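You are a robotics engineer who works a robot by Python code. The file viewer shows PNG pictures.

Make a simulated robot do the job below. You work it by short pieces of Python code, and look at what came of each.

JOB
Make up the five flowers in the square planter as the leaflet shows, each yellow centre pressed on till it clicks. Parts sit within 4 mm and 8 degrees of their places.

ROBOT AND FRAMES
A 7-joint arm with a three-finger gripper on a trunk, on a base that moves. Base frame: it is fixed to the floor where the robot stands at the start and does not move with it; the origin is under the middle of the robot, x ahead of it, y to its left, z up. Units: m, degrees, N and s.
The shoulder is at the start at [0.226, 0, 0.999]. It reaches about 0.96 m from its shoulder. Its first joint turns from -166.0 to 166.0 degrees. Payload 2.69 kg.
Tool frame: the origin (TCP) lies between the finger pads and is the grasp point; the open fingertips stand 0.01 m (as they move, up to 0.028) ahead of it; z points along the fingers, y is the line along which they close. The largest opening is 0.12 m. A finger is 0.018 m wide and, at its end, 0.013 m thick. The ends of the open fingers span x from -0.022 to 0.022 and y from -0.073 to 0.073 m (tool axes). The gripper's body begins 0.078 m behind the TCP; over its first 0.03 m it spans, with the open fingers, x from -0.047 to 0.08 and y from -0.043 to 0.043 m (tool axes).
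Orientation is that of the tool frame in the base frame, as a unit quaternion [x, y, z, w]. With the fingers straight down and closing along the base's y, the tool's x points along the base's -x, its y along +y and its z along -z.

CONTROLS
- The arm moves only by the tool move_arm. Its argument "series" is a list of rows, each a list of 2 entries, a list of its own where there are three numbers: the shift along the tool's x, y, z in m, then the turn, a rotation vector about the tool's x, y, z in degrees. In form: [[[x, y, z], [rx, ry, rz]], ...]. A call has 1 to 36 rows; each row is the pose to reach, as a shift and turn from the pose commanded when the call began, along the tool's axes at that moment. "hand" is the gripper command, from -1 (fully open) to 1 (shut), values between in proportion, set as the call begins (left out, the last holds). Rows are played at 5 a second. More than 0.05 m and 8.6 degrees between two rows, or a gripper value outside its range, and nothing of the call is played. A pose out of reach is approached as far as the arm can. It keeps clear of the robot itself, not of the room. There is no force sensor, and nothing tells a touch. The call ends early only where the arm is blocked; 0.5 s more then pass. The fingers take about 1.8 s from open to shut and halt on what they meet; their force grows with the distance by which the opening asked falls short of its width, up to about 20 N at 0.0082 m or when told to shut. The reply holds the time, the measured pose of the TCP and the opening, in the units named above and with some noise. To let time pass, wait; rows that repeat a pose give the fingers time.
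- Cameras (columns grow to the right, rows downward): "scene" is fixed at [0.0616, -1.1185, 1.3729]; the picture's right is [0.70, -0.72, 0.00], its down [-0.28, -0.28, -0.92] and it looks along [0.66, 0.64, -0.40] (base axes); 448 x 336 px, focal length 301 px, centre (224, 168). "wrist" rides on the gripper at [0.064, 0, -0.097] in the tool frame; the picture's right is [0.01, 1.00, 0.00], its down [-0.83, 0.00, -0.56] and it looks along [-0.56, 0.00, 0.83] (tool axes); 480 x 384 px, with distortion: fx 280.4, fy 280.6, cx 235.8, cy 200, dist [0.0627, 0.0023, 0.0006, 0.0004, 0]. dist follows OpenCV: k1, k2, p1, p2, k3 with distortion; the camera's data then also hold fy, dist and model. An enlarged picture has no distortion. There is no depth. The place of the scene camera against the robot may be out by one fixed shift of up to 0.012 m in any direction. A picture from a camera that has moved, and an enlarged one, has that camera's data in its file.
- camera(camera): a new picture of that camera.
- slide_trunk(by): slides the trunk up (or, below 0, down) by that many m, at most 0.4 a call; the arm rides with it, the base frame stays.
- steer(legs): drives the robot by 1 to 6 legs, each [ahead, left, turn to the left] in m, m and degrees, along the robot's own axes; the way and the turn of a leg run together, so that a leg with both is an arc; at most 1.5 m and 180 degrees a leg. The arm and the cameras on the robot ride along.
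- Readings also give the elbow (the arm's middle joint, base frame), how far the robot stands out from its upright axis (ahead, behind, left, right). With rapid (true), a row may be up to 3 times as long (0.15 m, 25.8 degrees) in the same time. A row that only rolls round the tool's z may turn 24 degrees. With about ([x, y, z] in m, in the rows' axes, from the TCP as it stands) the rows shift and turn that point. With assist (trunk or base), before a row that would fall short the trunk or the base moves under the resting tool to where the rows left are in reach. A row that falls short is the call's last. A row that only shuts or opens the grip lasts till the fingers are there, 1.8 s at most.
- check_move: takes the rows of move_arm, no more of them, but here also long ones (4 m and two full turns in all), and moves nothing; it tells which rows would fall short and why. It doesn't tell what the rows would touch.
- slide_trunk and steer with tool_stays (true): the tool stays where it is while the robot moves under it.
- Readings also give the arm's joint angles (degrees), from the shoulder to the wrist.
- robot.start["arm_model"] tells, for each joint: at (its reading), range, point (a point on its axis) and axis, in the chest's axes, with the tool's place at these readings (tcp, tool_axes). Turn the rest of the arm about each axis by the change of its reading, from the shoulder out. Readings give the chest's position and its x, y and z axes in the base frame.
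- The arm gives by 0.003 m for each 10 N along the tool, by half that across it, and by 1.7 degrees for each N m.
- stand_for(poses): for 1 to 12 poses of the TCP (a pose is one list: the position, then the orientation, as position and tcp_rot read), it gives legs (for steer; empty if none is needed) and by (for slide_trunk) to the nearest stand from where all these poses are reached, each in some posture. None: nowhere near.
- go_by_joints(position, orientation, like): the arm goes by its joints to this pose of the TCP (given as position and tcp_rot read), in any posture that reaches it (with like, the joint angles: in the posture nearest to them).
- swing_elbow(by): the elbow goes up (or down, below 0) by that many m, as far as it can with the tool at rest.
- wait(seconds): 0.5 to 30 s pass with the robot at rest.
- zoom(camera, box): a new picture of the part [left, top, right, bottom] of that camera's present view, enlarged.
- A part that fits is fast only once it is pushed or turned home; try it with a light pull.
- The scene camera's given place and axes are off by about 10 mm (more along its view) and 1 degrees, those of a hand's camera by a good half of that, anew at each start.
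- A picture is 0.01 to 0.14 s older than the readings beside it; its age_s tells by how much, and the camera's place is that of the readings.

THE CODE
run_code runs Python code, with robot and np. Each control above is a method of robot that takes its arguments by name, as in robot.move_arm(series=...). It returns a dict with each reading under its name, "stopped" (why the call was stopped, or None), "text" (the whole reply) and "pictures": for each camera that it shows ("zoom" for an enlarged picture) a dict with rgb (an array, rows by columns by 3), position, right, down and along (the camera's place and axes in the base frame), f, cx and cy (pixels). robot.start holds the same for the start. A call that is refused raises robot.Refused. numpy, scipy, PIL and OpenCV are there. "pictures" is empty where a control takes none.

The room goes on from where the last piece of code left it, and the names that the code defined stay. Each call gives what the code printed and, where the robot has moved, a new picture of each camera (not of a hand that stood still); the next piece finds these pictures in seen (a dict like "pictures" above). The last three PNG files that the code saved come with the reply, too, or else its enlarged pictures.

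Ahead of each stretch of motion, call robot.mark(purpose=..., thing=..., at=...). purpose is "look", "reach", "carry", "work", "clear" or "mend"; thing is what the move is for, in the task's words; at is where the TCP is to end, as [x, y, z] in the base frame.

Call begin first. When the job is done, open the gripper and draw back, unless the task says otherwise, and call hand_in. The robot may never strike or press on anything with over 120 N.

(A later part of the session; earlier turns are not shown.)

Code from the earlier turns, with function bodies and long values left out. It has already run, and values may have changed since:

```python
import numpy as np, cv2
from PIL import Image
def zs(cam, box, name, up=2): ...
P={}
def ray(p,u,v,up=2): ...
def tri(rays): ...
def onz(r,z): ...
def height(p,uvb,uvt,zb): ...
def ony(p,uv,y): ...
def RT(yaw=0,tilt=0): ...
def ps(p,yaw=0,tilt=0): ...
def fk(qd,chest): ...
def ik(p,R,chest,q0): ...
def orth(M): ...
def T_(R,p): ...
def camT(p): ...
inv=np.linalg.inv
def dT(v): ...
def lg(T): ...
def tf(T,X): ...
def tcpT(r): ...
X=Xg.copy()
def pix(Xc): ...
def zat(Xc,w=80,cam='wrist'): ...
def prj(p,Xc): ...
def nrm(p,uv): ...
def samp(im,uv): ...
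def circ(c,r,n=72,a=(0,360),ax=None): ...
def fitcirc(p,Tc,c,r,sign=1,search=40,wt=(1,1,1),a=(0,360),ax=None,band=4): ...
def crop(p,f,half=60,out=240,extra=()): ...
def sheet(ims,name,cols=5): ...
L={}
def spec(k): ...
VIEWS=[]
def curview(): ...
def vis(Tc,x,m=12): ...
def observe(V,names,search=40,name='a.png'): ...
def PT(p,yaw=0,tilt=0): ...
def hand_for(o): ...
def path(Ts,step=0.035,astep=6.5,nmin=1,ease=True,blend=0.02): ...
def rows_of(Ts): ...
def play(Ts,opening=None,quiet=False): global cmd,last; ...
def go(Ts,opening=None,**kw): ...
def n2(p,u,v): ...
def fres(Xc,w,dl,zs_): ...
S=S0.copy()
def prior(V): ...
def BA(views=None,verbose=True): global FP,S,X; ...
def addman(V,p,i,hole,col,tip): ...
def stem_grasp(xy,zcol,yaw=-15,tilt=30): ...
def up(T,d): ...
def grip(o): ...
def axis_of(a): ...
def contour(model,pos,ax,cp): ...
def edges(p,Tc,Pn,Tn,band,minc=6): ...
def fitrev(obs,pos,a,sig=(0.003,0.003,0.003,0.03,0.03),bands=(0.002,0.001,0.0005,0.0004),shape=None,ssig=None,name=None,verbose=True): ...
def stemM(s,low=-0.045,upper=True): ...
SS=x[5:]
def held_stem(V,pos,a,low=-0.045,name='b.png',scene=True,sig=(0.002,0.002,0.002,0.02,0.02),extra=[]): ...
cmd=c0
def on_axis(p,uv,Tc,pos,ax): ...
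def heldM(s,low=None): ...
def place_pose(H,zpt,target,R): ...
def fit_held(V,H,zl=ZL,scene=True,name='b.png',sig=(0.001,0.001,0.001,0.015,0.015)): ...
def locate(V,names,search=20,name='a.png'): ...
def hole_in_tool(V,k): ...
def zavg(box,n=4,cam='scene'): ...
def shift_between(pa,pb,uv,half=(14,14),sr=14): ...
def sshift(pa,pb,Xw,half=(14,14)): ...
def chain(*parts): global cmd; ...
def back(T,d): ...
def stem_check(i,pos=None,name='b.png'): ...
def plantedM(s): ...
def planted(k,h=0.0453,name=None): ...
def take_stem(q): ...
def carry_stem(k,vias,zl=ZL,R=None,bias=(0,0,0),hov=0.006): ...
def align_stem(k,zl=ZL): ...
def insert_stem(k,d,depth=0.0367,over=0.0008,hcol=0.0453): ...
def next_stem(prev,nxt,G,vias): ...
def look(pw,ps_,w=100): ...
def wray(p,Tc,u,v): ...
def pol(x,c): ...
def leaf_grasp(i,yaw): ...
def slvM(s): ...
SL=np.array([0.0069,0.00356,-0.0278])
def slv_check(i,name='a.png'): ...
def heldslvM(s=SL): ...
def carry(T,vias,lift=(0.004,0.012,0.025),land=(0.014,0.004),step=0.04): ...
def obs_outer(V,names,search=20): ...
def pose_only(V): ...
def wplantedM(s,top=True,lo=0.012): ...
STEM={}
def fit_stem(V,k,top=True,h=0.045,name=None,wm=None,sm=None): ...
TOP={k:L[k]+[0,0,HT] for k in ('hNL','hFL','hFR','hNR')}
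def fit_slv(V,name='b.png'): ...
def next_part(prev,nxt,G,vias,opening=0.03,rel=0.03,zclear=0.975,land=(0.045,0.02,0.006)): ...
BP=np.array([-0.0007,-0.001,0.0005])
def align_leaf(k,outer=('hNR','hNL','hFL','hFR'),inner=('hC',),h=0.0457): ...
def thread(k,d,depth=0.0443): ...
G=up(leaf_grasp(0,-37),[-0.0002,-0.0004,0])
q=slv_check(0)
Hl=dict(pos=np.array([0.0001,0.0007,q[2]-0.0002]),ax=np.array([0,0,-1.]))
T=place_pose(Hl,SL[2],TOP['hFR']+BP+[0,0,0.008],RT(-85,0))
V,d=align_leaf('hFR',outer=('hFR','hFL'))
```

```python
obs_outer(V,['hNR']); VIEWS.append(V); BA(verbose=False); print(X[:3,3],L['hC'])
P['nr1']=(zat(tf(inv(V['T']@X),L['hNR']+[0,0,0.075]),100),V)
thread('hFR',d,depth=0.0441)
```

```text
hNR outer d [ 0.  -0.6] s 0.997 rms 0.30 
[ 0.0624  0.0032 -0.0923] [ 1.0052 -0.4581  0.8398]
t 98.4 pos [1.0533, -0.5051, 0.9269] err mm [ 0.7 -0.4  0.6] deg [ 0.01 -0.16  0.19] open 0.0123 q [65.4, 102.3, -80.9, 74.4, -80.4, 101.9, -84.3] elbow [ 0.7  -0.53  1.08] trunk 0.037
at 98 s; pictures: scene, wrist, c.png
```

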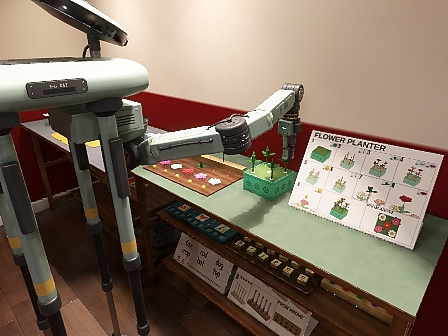

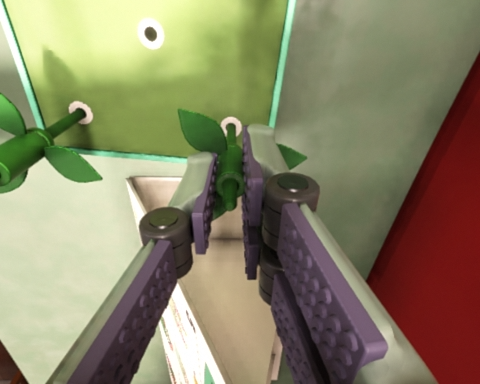

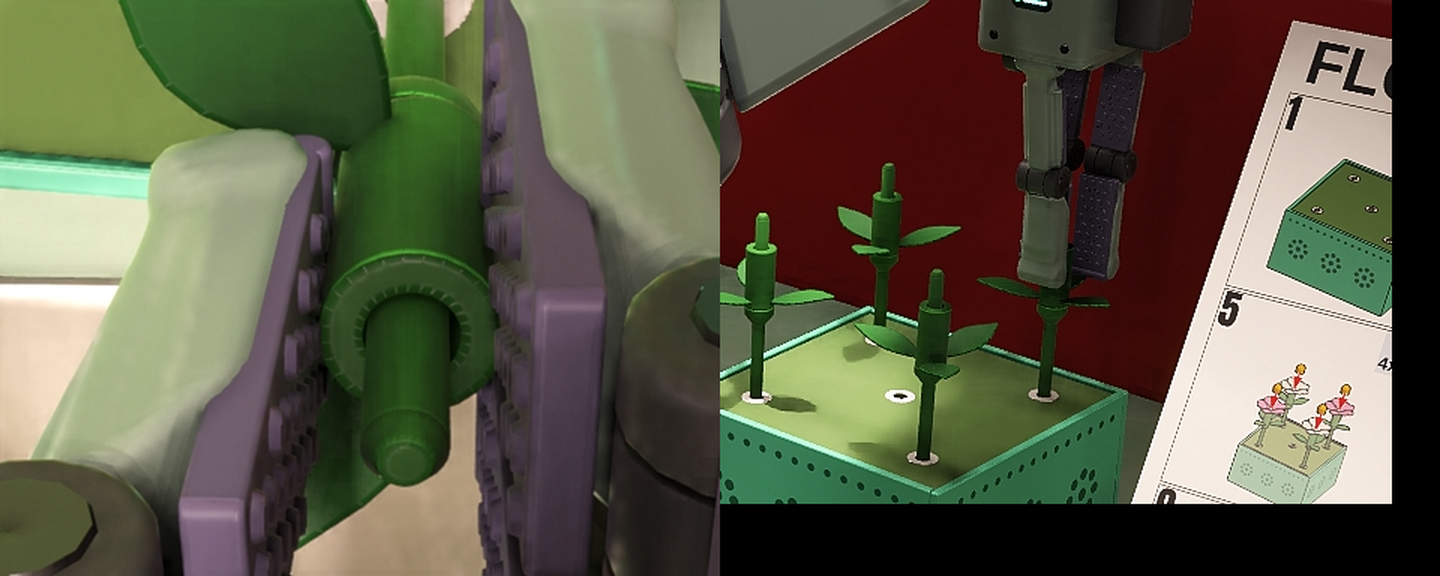

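```python
def topview(img,proj,c,z,half=0.036,n=360):
    g=(np.arange(n)-(n-1)/2)/(n/2)*half
    Xw=np.stack([c[0]-g[:,None]+0*g[None],c[1]-g[None]+0*g[:,None],np.full((n,n),z)],-1).reshape(-1,3)
    uv=proj(Xw).reshape(n,n,2).astype(np.float32)
    o=cv2.remap(img,uv[...,0],uv[...,1],cv2.INTER_CUBIC)
    cv2.circle(o,(n//2,n//2),int(0.028/half*n/2),(0,255,255),1); return o
zp=lambda p,Tc:(lambda Xw:prj(p,tf(inv(Tc),Xw)))
rp=lambda Tc:(lambda Xw:pix(tf(inv(Tc),Xw)))
ims=[]
for dz in (0.0,0.003):
    ims.append(topview(P['t1']['rgb'],zp(P['t1'],VIEWS[0]['T']@X),L['ring0'],L['ring0'][2]+dz))
dz=0.002
for i in (1,2): ims.append(topview(VIEWS[1]['img'],rp(VIEWS[1]['T']@X),L[f'ring{i}'],L['ring0'][2]+dz))
ims.append(topview(VIEWS[9]['img'],rp(VIEWS[9]['T']@X),L['ring4'],L['ring0'][2]+dz))
for i,k in enumerate(['s2','s2','s2','s3','s3']): ims.append(topview(P[k]['rgb'],zp(P[k],S),L[f'ring{i}'],L['ring0'][2]+dz))
sheet(ims,'a.png')
p=zavg([168,158,212,191],3); Image.fromarray(p['rgb']).resize((1344,1008),Image.BICUBIC).save('b.png')
```

```text
at 98 s; pictures: a.png, b.png
```

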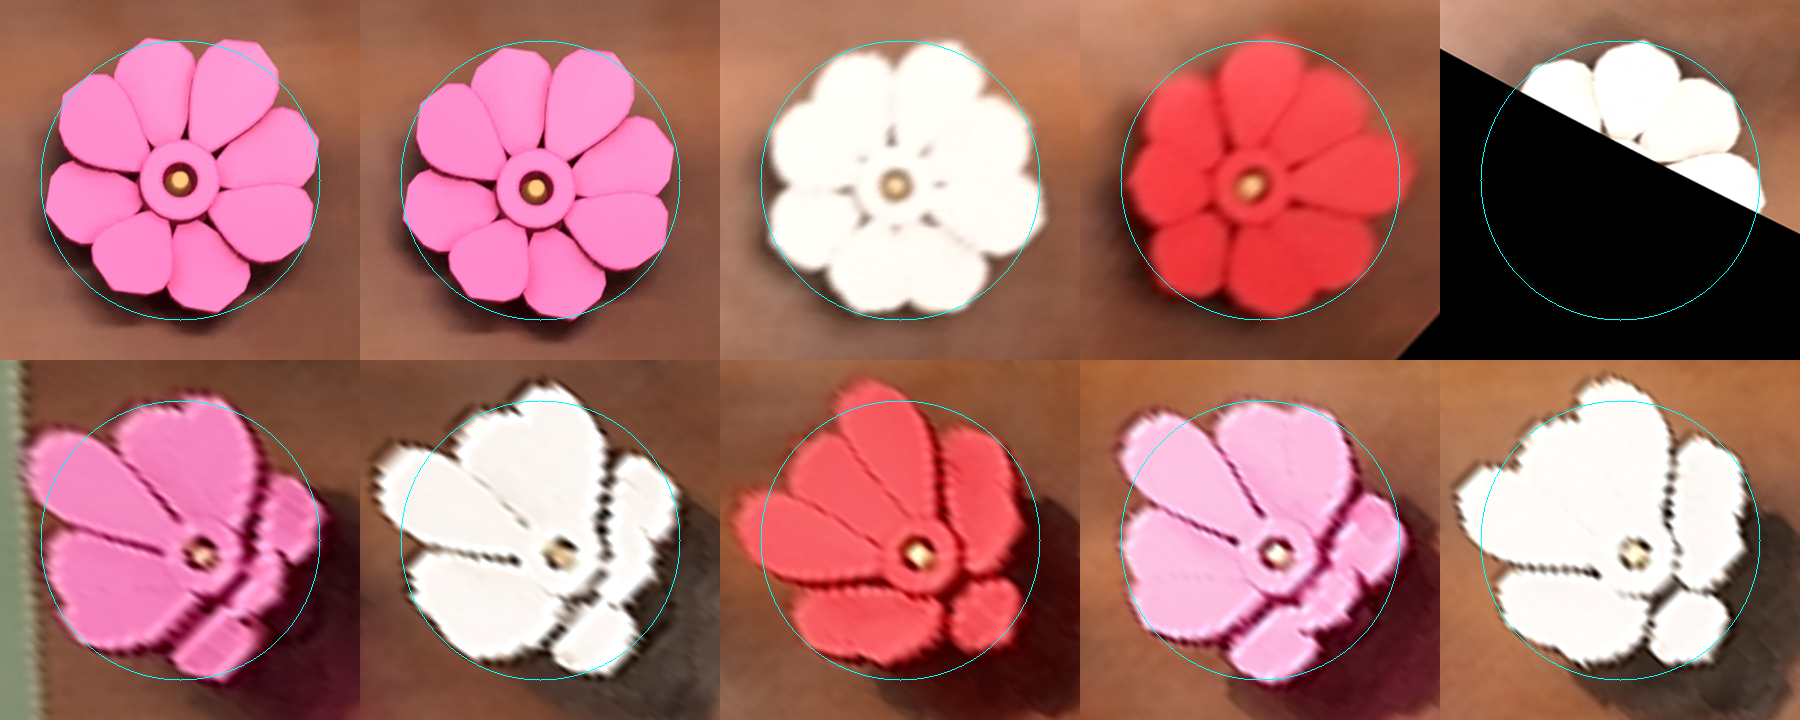

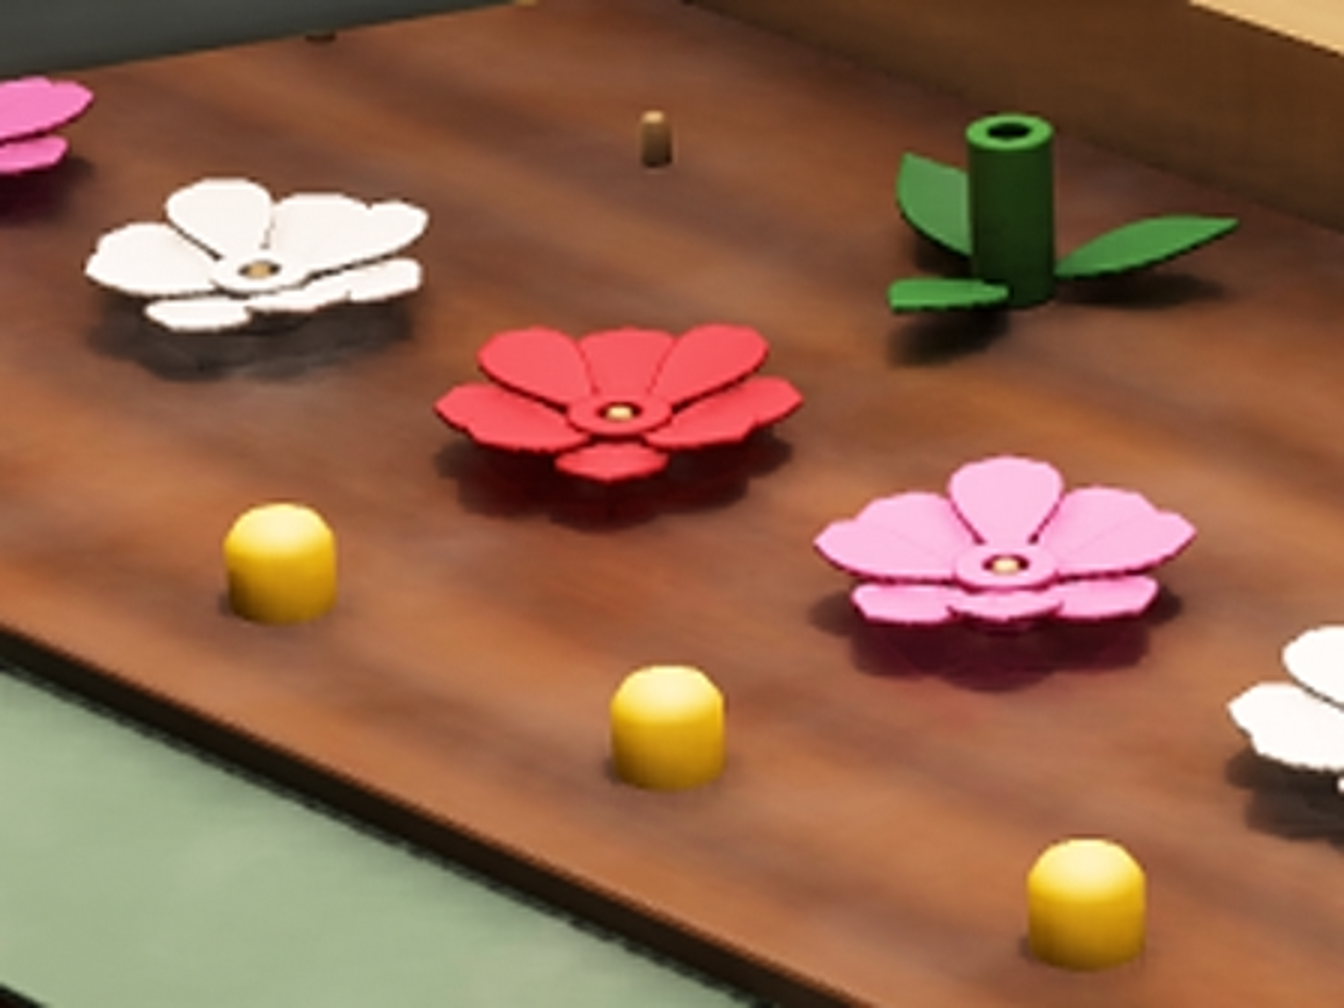

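```python
p=zavg([380,185,424,218],4); im=(255*(p['rgb']/255.)**0.5).astype(np.uint8)
Image.fromarray(im).resize((1344,1008),Image.BICUBIC).save('a.png')
```

```text
at 98 s; pictures: a.png
```

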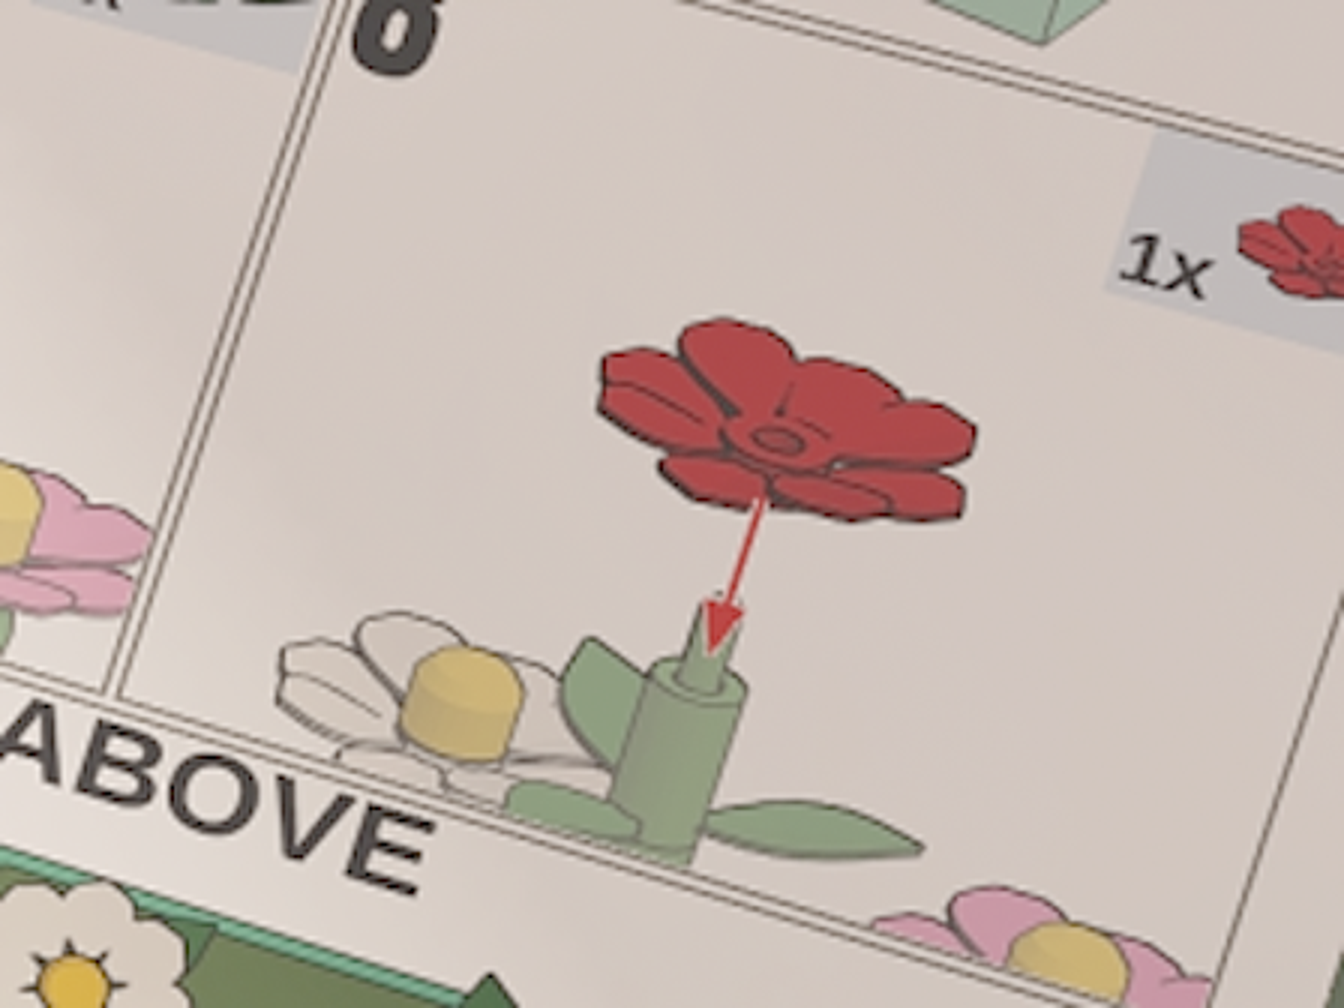

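```python
ZR=0.0262
def ring_grasp(i,yaw): return T_(RT(yaw,0),L[f'ring{i}']+[0,0,-0.0045+ZR])
G=ring_grasp(4,-30.5); print(G[:3,3])
r=next_part("fourth leaves","first white petals",up(G,[-0.0003,-0.0007,0.028]),[PT((0.98,-0.41,0.982),-62,0),PT((0.89,-0.295,0.93),-36,0)],opening=0.064,land=(0.03,0.012,0.003))
V=curview(); VIEWS.append(V)
observe(V,['ring4','ring3'],search=25)
BA(verbose=False); print('X',X[:3,3],L['ring4'],'view-cmd',(V['T'][:3,3]-cmd[:3,3])*1000)
print('ring in tool',tf(inv(V['T']),L['ring4'])*1000)
Tc=V['T']@X; p=zat(tf(inv(Tc),L['ring4']),150); P['r4']=p
sheet([topview(p['rgb'],zp(p,Tc),L['ring4'],L['ring4'][2]+dz,n=500) for dz in (0,0.0025,0.006)],'b.png')
Image.fromarray(p['rgb']).resize((960,768),Image.LANCZOS).save('c.png')
```

```text
[ 0.8722 -0.2686  0.7975]
t 99.2 pos [1.0543, -0.5046, 0.9251] err mm [ 1.7  0.1 -1.6] deg [ 0.01 -0.16  0.19] open 0.0304 q [65.5, 102.2, -80.9, 74.6, -80.4, 101.8, -84.3] elbow [ 0.7  -0.54  1.08] trunk 0.037
16
t 102.7 pos [0.8728, -0.2694, 0.8242] err mm [ 0.9 -0.1 -1.3] deg [ 0.03  0.11 -0.1 ] open 0.0643 q [73.1, 97.3, -82.2, 132.5, -79.4, 90.8, -89.5] elbow [ 0.66 -0.57  1.05] trunk 0.037
ring4 d [ 7.2 11.4] s 1.027 rms 0.68 sc 9.0 
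ring3 d [ 0.6 19.3] s 1.037 rms 0.39 sc 8.6 
X [ 0.0624  0.0031 -0.0922] [ 0.8726 -0.2684  0.7756] view-cmd [ 0.3895  0.0141 -0.6992]
ring in tool [ 0.1617  0.9667 49.247 ]
at 103 s; pictures: scene, wrist, a.png, b.png, c.png
```

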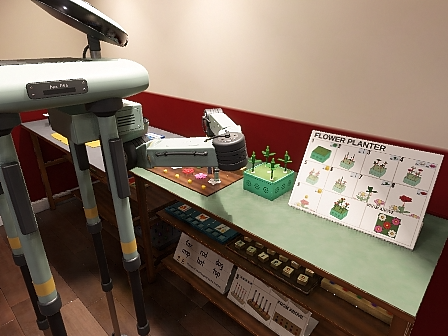

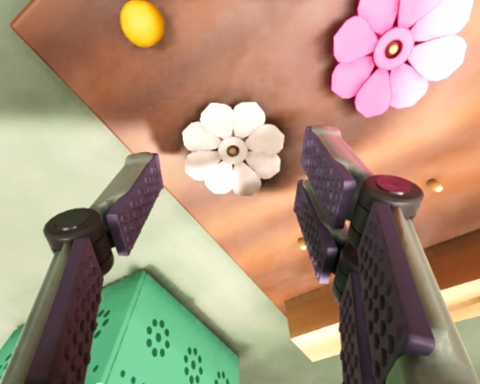

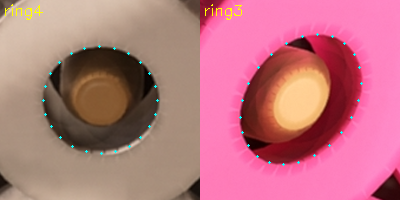

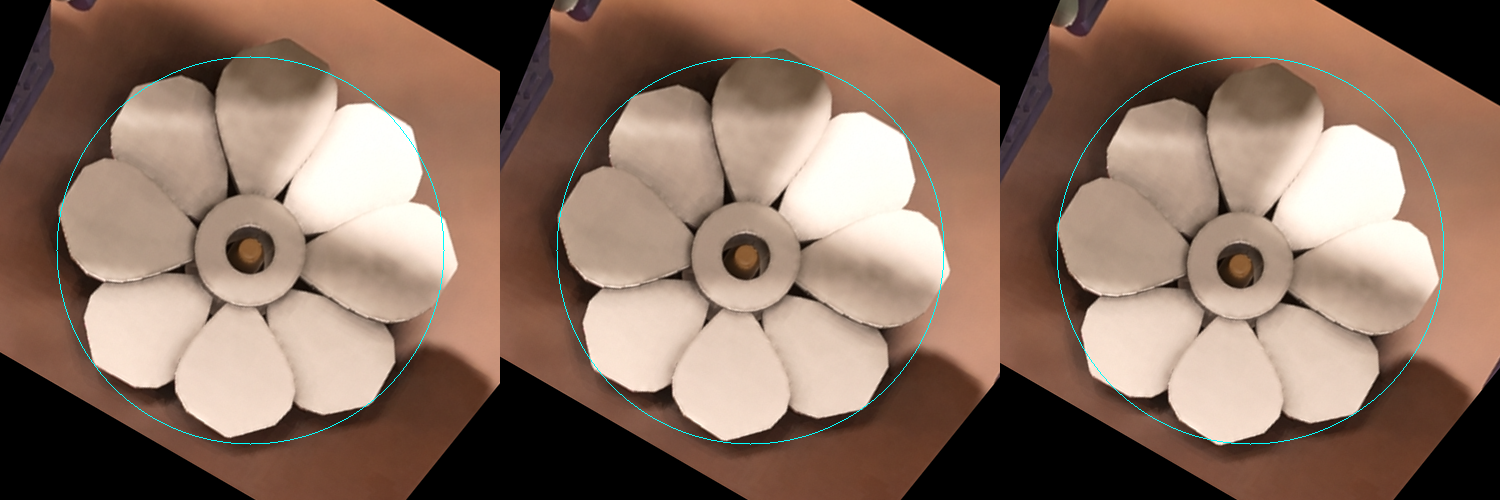

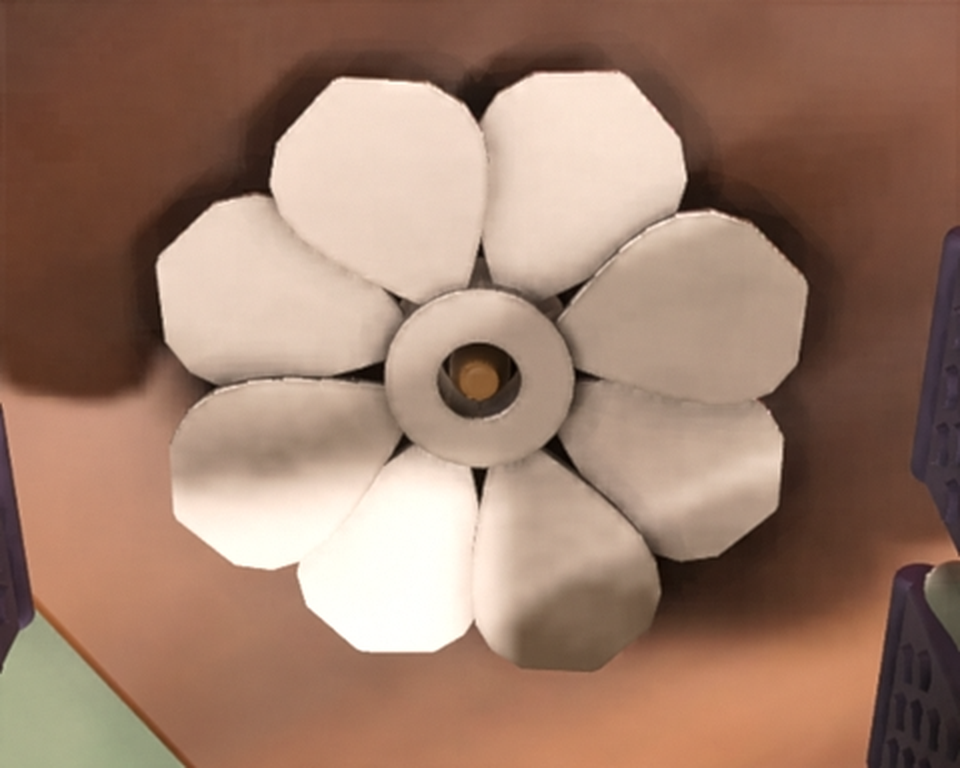

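```python
e=tf(inv(V['T']),L['ring4'])-[0,0,ZR-0.0045]
T=cmd@dT(np.r_[e*[1,0.8,1],0,0,0])
r=play([up(T,0.02),up(T,0.009),up(T,0.003),T])
def hubM(): return [('arc',0.00355,0,0,345,24),('arc',0.0080,0,0,345,24)]
def ring_fit(Tt,pos,sig=(0.002,0.002,0.0004,0.003,0.003),name='a.png',a=(0,0),bands=(0.0018,0.001,0.0005,0.0004)):
    Tc=Tt@X; p=zat(tf(inv(Tc),pos),80)
    x=fitrev([(p,Tc,hubM())],pos,a,sig=sig,bands=bands,name=name)
    q=tf(inv(Tt),x[:3]); print('hub top in tool',q*1000); return q,x
V=curview(); q,x=ring_fit(prior(V),L['ring4'])
```

```text
t 103.9 pos [0.8718, -0.2679, 0.7975] err mm [-0.4  0.6 -0.4] deg [ 0.03  0.11 -0.1 ] open 0.0643 q [72.7, 95.6, -86.3, 133.1, -83.4, 88.9, -89.0] elbow [ 0.67 -0.56  1.03] trunk 0.037
 fit pos [ 872.1  -268.22  775.92] tilt deg [-0.05  0.02] shape [] sd [0.15 0.1  0.31] n 48 med 0.46 out 0.17
hub top in tool [ 0.2443 -0.4716 21.6748]
at 104 s; pictures: scene, wrist, a.png
```

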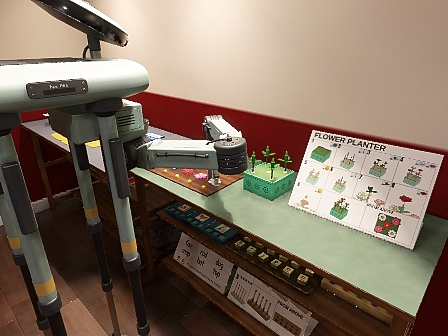

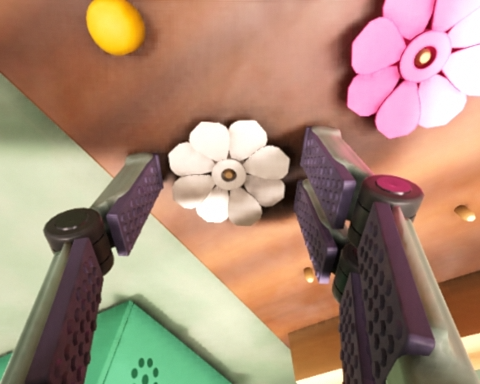

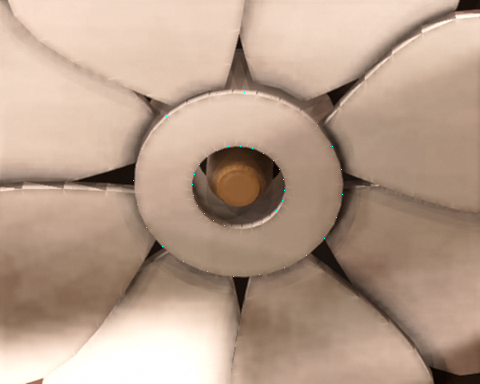

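```python
V['T']=up(prior(V),L['ring4']-x[:3]); Tc=V['T']@X
P['cap4']=(robot.zoom(camera='wrist',box=[70,0,170,80])['pictures']['zoom'],Tc)
p=robot.zoom(camera='wrist',box=[330,0,480,145])['pictures']['zoom']
sheet([topview(p['rgb'],zp(p,Tc),L['ring3'],L['ring3'][2]+dz,n=500) for dz in (0.0025,0.0055)],'b.png')
r=grip(0.046)
V=curview(); q,x=ring_fit(prior(V),L['ring4'],sig=(0.002,0.002,0.0004,0.02,0.02))
P['rh']=zs("wrist",[140,95,320,250],'c.png')
```

```text
t 105.0 pos [0.8717, -0.2679, 0.7976] err mm [-0.5  0.6 -0.3] deg [ 0.03  0.11 -0.1 ] open 0.0516 q [72.7, 95.6, -86.3, 133.1, -83.4, 88.9, -89.0] elbow [ 0.67 -0.56  1.03] trunk 0.037
 fit pos [ 872.4  -267.91  775.75] tilt deg [-0.85  0.03] shape [] sd [0.15 0.1  0.34] n 48 med 0.52 out 0.10
hub top in tool [ 0.1017 -0.0658 21.878 ]
at 105 s; pictures: scene, wrist, b.png, a.png, c.png
```

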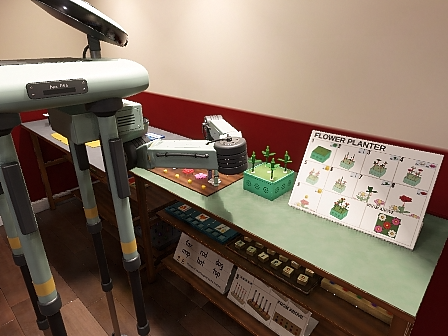

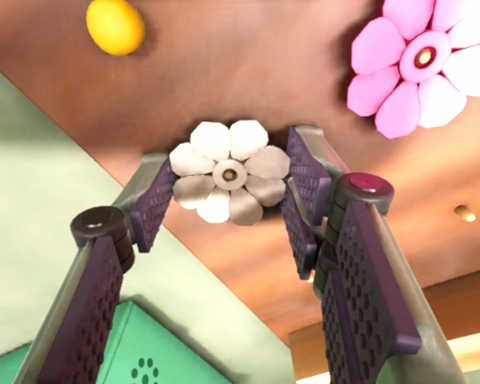

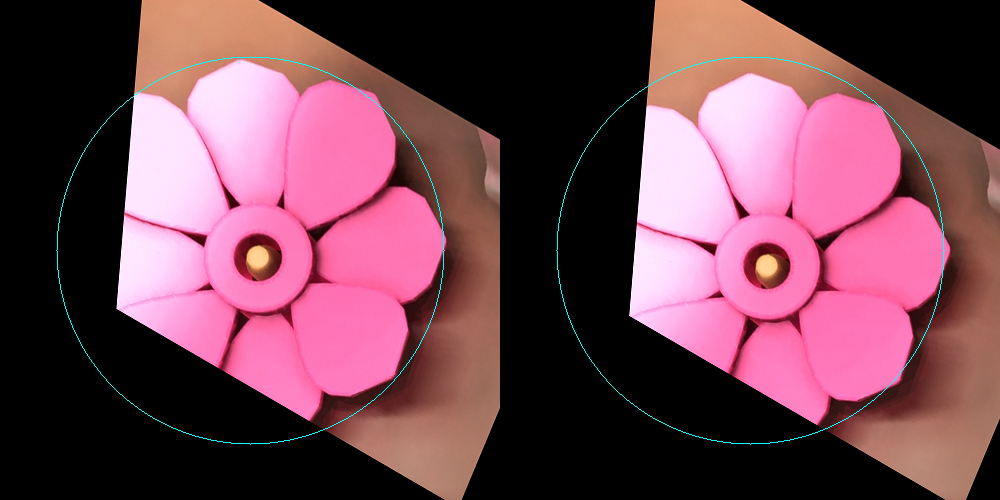

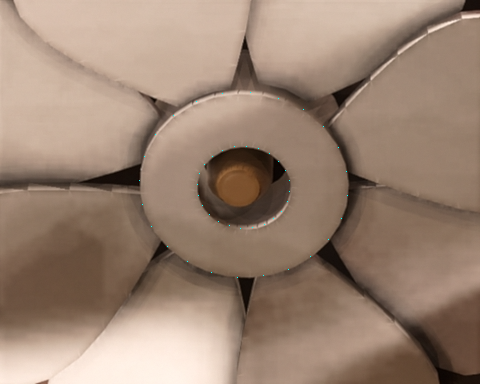

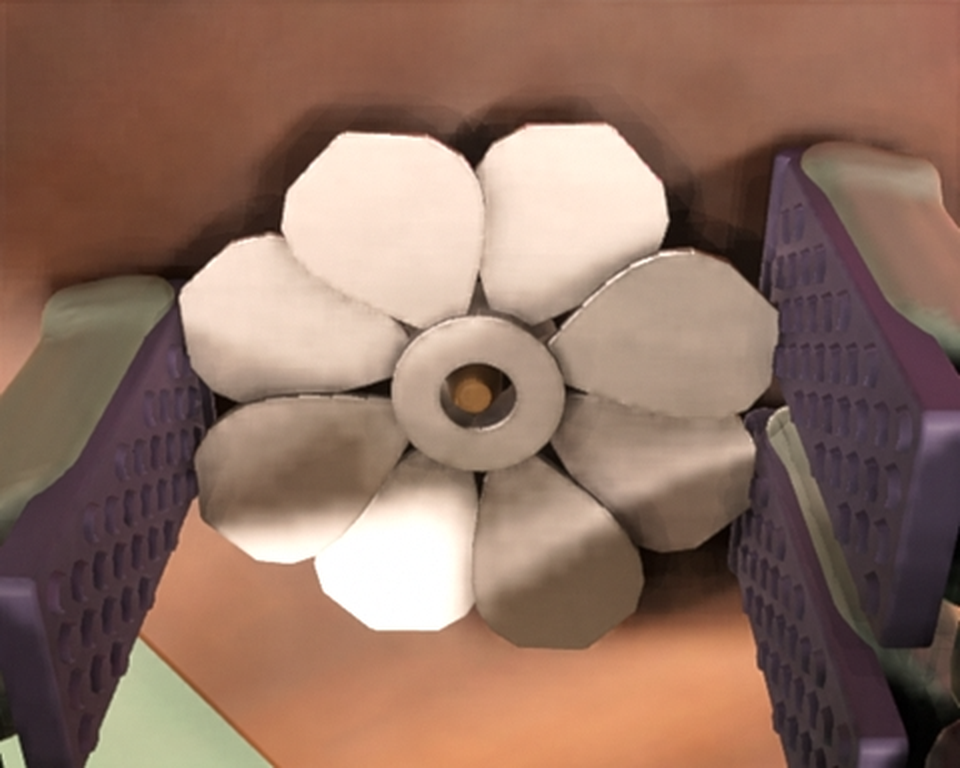

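```python
Hr=dict(pos=q.copy(),ax=np.array([0,0,-1.]))
def topM(s,lo=True):
    h=s[0]
    m=[('cyl',SS[0],h+0.034,h+SS[2]-0.001,8),('arc',0.0016,h+SS[3],140,220,6),('arc',SS[0],h+SS[2],-50,50,5)]
    if lo: m+=[('cyl',SS[0],0.008,0.024,6)]
    return m
def topMs(s):
    h=s[0]; return [('cyl',SS[0],h+0.032,h+SS[2]-0.001,12),('arc',0.0016,h+SS[3],150,210,4),('cyl',SS[0],0.006,0.03,10)]
def fit_top(k,wobs,name='a.png',scene=True,h=0.0455,wm=topM,sm=topMs):
    obs=[(p,Tc,wm) for p,Tc in wobs]
    if scene:
        ps_=zat(tf(inv(S),L[k]+[0,0,h]),75,'scene'); ps_['sig']=0.35; obs.append((ps_,S,sm))
    best=None
    for a0 in ([0,0],[0.02,0],[-0.02,0],[0,0.02],[0,-0.02]):
        x=fitrev(obs,L[k],a0,sig=(0.0004,0.0004,0.00001,0.04,0.04),shape=[h],ssig=[0.0005],verbose=False,bands=(0.002,0.001,0.0005))
        sc=0
        for p,Tc,m in obs:
            Pn,Tn,_=contour(m(x[5:]),x[:3],axis_of(x[3:5]),Tc[:3,3]); E,N,ok=edges(p,Tc,Pn,Tn,2.0)
            e=np.abs(((prj(p,tf(inv(Tc),Pn))-E)*N).sum(1)); sc+=np.sum(ok*np.exp(-e**2))
        if best is None or sc>best[0]: best=(sc,x)
    x=best[1]
    x=fitrev(obs,L[k],x[3:5],sig=(0.0004,0.0004,0.00001,0.04,0.04),shape=[h],ssig=[0.0005],name=name,bands=(0.001,0.0005,0.0004))
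    STEM[k]=x; TOP[k]=x[:3]+(x[5]+SS[3])*axis_of(x[3:5]); print(k,'tip - hole',((TOP[k]-L[k])*1000).round(2)); return x
x=fit_top('hNR',[(P['nr1'][0],P['nr1'][1]['T']@X)])
Image.open('a.png').resize((1920,768),Image.LANCZOS).save('a.png')
```

```text
fit pos [ 958.79 -505.71  839.76] tilt deg [-1.52 -1.59] shape [45.73] sd [0.36 0.25 0.01] n 84 med 0.49 out 0.08
hNR tip - hole [-2.27 -2.56 90.07]
at 105 s; pictures: a.png
```

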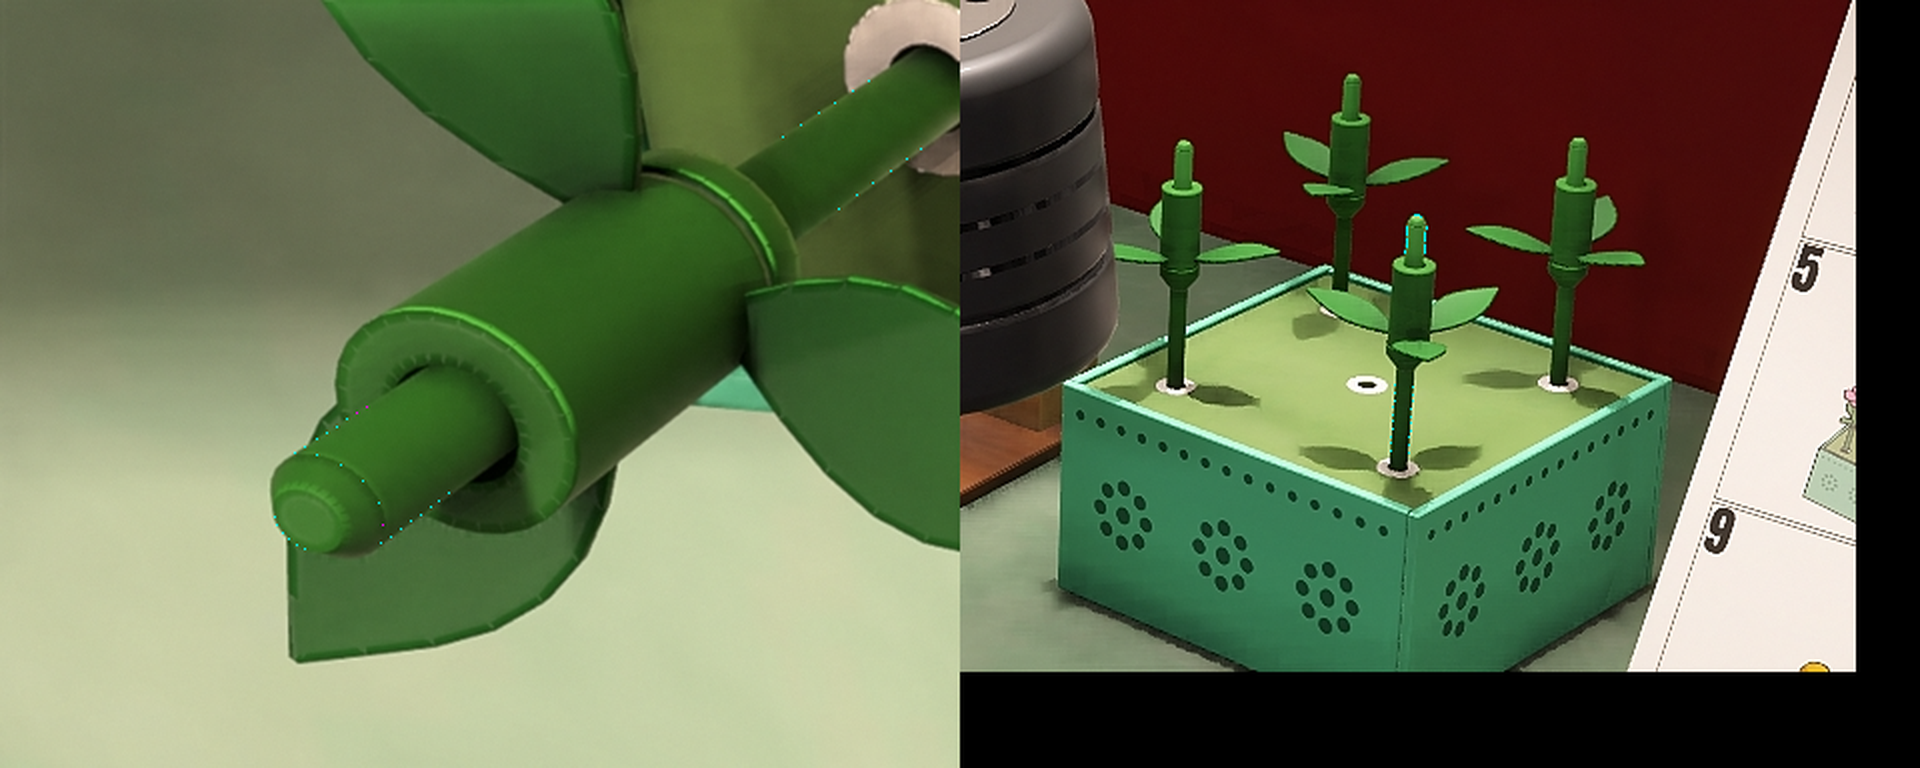

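```python
HUB=0.0078
BP=np.array([-0.0004,-0.0005,0.0005])
T=place_pose(Hr,-HUB,TOP['hNR']+BP+[0,0,0.005],RT(-67.5,0)); print(T[:3,3])
robot.mark(purpose="carry",thing="first white petals",at=(T[:3,3]-[0,0,0.0216]).tolist())
r=carry(T,[PT((0.875,-0.30,0.92),-38,0),PT((0.905,-0.41,0.985),-55,0),up(T,[-0.01,0.018,0.018])],land=(0.009,0.002))
def align_ring(k,outer,inner=('hC',)):
    V=curview(); obs_outer(V,outer); observe(V,inner,search=20,name=None); pose_only(V)
    q,x=ring_fit(V['T'],tf(V['T'],Hr['pos']),sig=(0.001,0.001,0.0003,0.01,0.01),name=None)
    foot=x[:3]-HUB*axis_of(x[3:5]); d=TOP[k]-foot; print('tip - foot',d*1000)
    p=zat(tf(inv(S),TOP[k]),75,'scene'); im=cv2.resize(p['rgb'][108:228,144:304],None,fx=6,fy=6,interpolation=cv2.INTER_CUBIC)
    for Xw,c in ((TOP[k],(0,255,255)),(foot,(255,255,0)),(x[:3],(255,255,0))):
        u=(prj(p,tf(inv(S),Xw))[0]-[144,108]+0.5)*6-0.5; cv2.circle(im,(int(u[0]),int(u[1])),3,c,-1)
    Image.fromarray(im).save('c.png')
    return V,d
V,d=align_ring('hNR',('hNR','hFR','hNL'))
```

```text
[ 0.9561 -0.5088  0.965 ]
15
t 108.3 pos [0.957, -0.5076, 0.9641] err mm [ 0.9  1.2 -0.9] deg [ 0.25 -0.03  0.09] open 0.0516 q [80.9, 105.1, -74.9, 92.2, -73.6, 104.0, -97.3] elbow [ 0.61 -0.57  1.1 ] trunk 0.037
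hNR outer d [-17.7  -8.5] s 1.015 rms 1.62 REJ
hFR outer d [ 5.3 -5.9] s 1.006 rms 0.33 
hC d [12.1 -6.5] s 0.978 rms 0.17 sc 13.2 
view-cmd [ 0.42 -0.09 -0.41]
 fit pos [ 956.44 -508.66  942.6 ] tilt deg [ 0.31 -0.01] shape [] sd [0.05 0.13 0.26] n 48 med 0.56 out 0.21
hub top in tool [ 0.1755 -0.0142 21.9974]
tip - foot [-0.0104  0.4463 -4.9726]
at 108 s; pictures: scene, wrist, c.png
```

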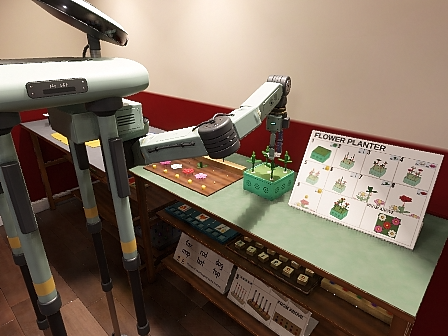

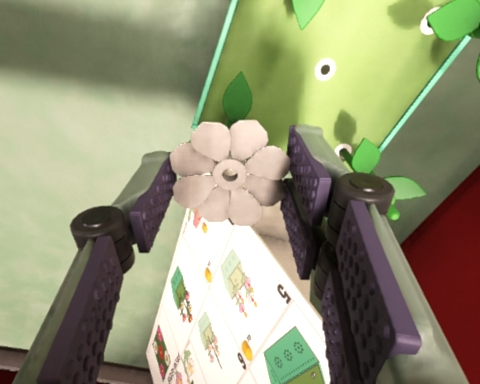

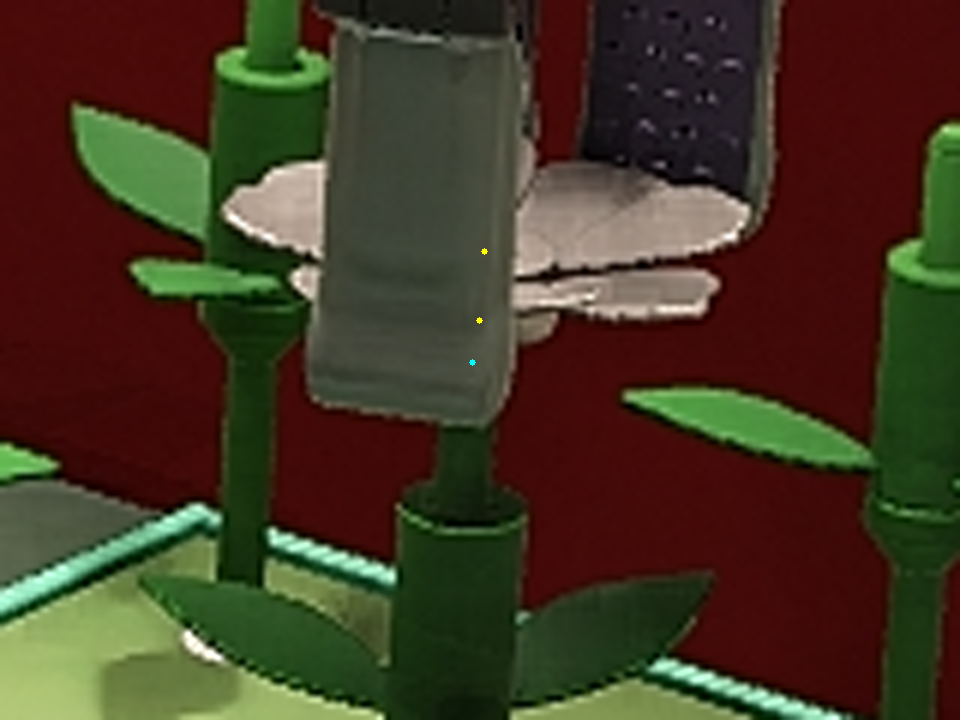

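```python
WP={}
def snap_tip(V,k,w=90):
    Tc=V['T']@X
    if vis(Tc,L[k]+[0,0,0.085],5): WP[k]=(zat(tf(inv(Tc),L[k]+[0,0,0.08]),w),Tc); return True
    print(k,'not in view')
snap_tip(V,'hFR')
def lower_ring(k,d,depth=0.0164):
    c0=up(cmd,[d[0],d[1],0]); h=-d[2]; lean=np.r_[(TOP[k]-L[k])[:2],0]
    first=[up(c0,-0.0005)] if np.hypot(*d[:2])>0.001 else []
    play(first+[up(c0,-h*0.6),up(c0,-h-0.001),up(c0,-h-0.005)]+[up(c0,-f*lean-[0,0,h+z]) for f,z in ((0.15,0.010),(0.35,depth-0.002),(0.4,depth))])
    look(TOP[k]-[0,0,0.008],TOP[k]-[0,0,0.02],130)
lower_ring('hNR',d)
Image.fromarray(WP['hFR'][0]['rgb']).save('a.png')
```

```text
t 109.8 pos [0.9567, -0.5067, 0.9444] err mm [-0.3  0.6  0.8] deg [ 0.25 -0.03  0.09] open 0.0516 q [81.3, 103.5, -76.2, 94.0, -74.9, 102.3, -96.5] elbow [ 0.61 -0.57  1.09] trunk 0.037
at 110 s; pictures: scene, wrist, c.png, a.png
```

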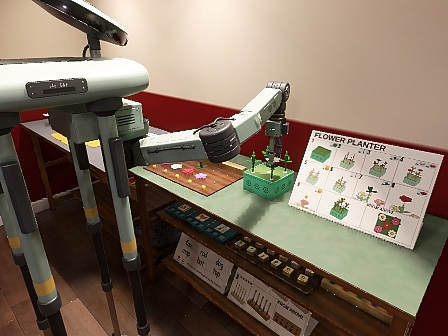

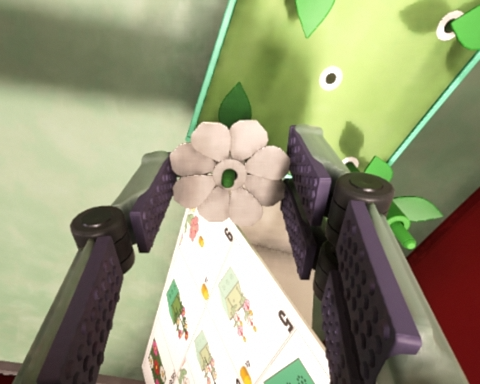

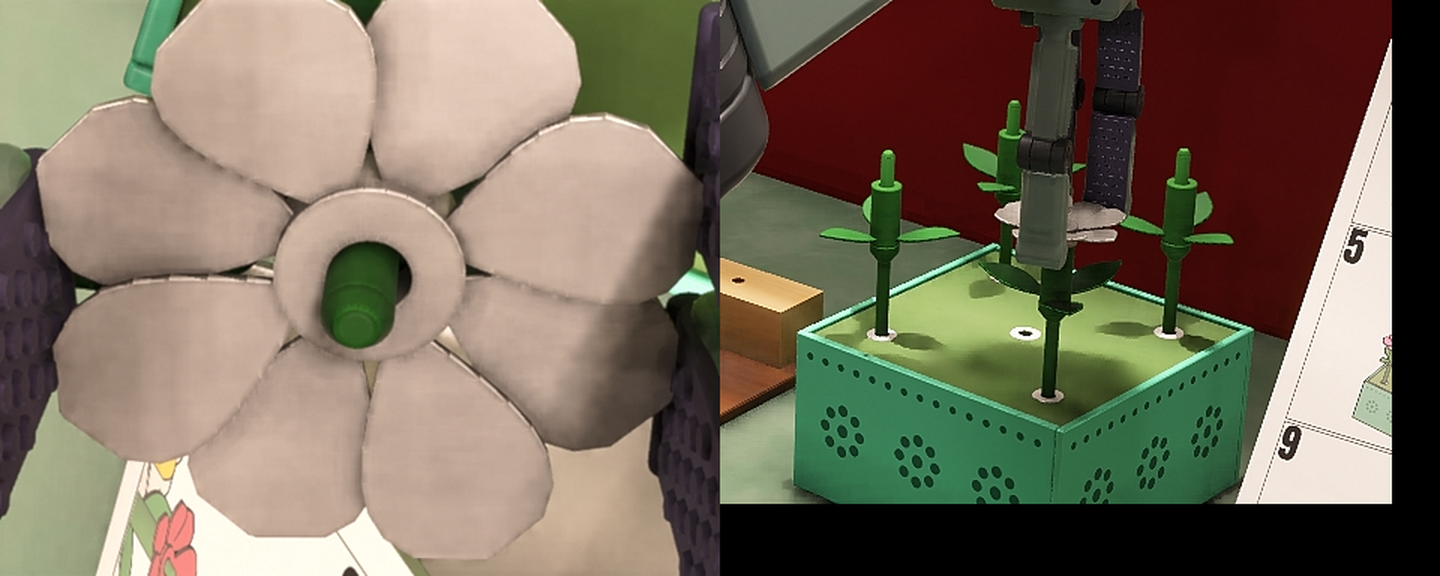

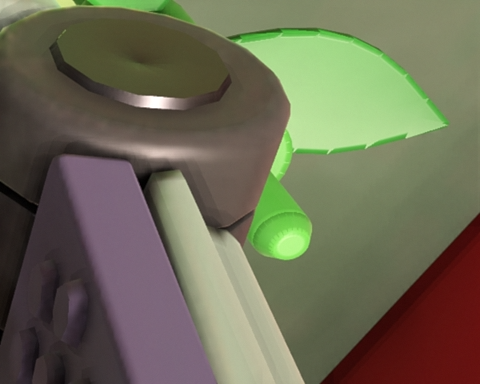

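```python
V=curview(); observe(V,['hC'],search=20,name=None); obs_outer(V,['hFL']); pose_only(V)
w0=WP['hFR']; snap_tip(V,'hFR')
x=fit_top('hFR',[w0,WP['hFR']],wm=lambda s:[('cyl',SS[0],s[0]+0.036,s[0]+SS[2]-0.001,4),('arc',0.0016,s[0]+SS[3],0,330,12),('arc',SS[0],s[0]+SS[2],-90,90,9)],name='b.png')
G=up(ring_grasp(3,-19.8),[-0.0003,-0.0005,0.0003])
r=next_part("first white petals","first pink petals",G,[PT((0.915,-0.41,0.982),-56,0),PT((0.872,-0.22,0.89),-25,0)],opening=0.064,rel=0.064,land=(0.04,0.018,0.005))
V=curview(); q,x=ring_fit(prior(V),L['ring3'])
```

```text
hC d [2.2 0.1] s 0.968 rms 0.16 sc 12.6 
hFL outer d [-1.7  0.6] s 1.006 rms 0.35 
view-cmd [ 0.17  0.51 -0.28]
 fit pos [1052.76 -504.47  839.75] tilt deg [0.16 0.19] shape [45.7] sd [0.34 0.23 0.01] n 103 med 0.65 out 0.16
hFR tip - hole [ 0.21  0.49 90.11]
t 110.6 pos [0.9566, -0.5066, 0.9444] err mm [-0.4  0.7  0.4] deg [ 0.25 -0.03  0.09] open 0.064 q [81.3, 103.5, -76.2, 94.1, -74.9, 102.3, -96.5] elbow [ 0.61 -0.57  1.09] trunk 0.037
15
t 114.1 pos [0.8654, -0.1844, 0.7973] err mm [-1.5  0.6 -0.3] deg [ 0.04  0.23 -0.24] open 0.064 q [59.3, 97.5, -87.4, 133.8, -82.5, 86.7, -85.7] elbow [ 0.74 -0.52  1.05] trunk 0.037
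 fit pos [ 867.44 -186.01  775.74] tilt deg [0.01 0.  ] shape [] sd [0.16 0.08 0.32] n 47 med 0.68 out 0.19
hub top in tool [-1.4866 -0.7608 21.5769]
at 114 s; pictures: scene, wrist, b.png, a.png
```

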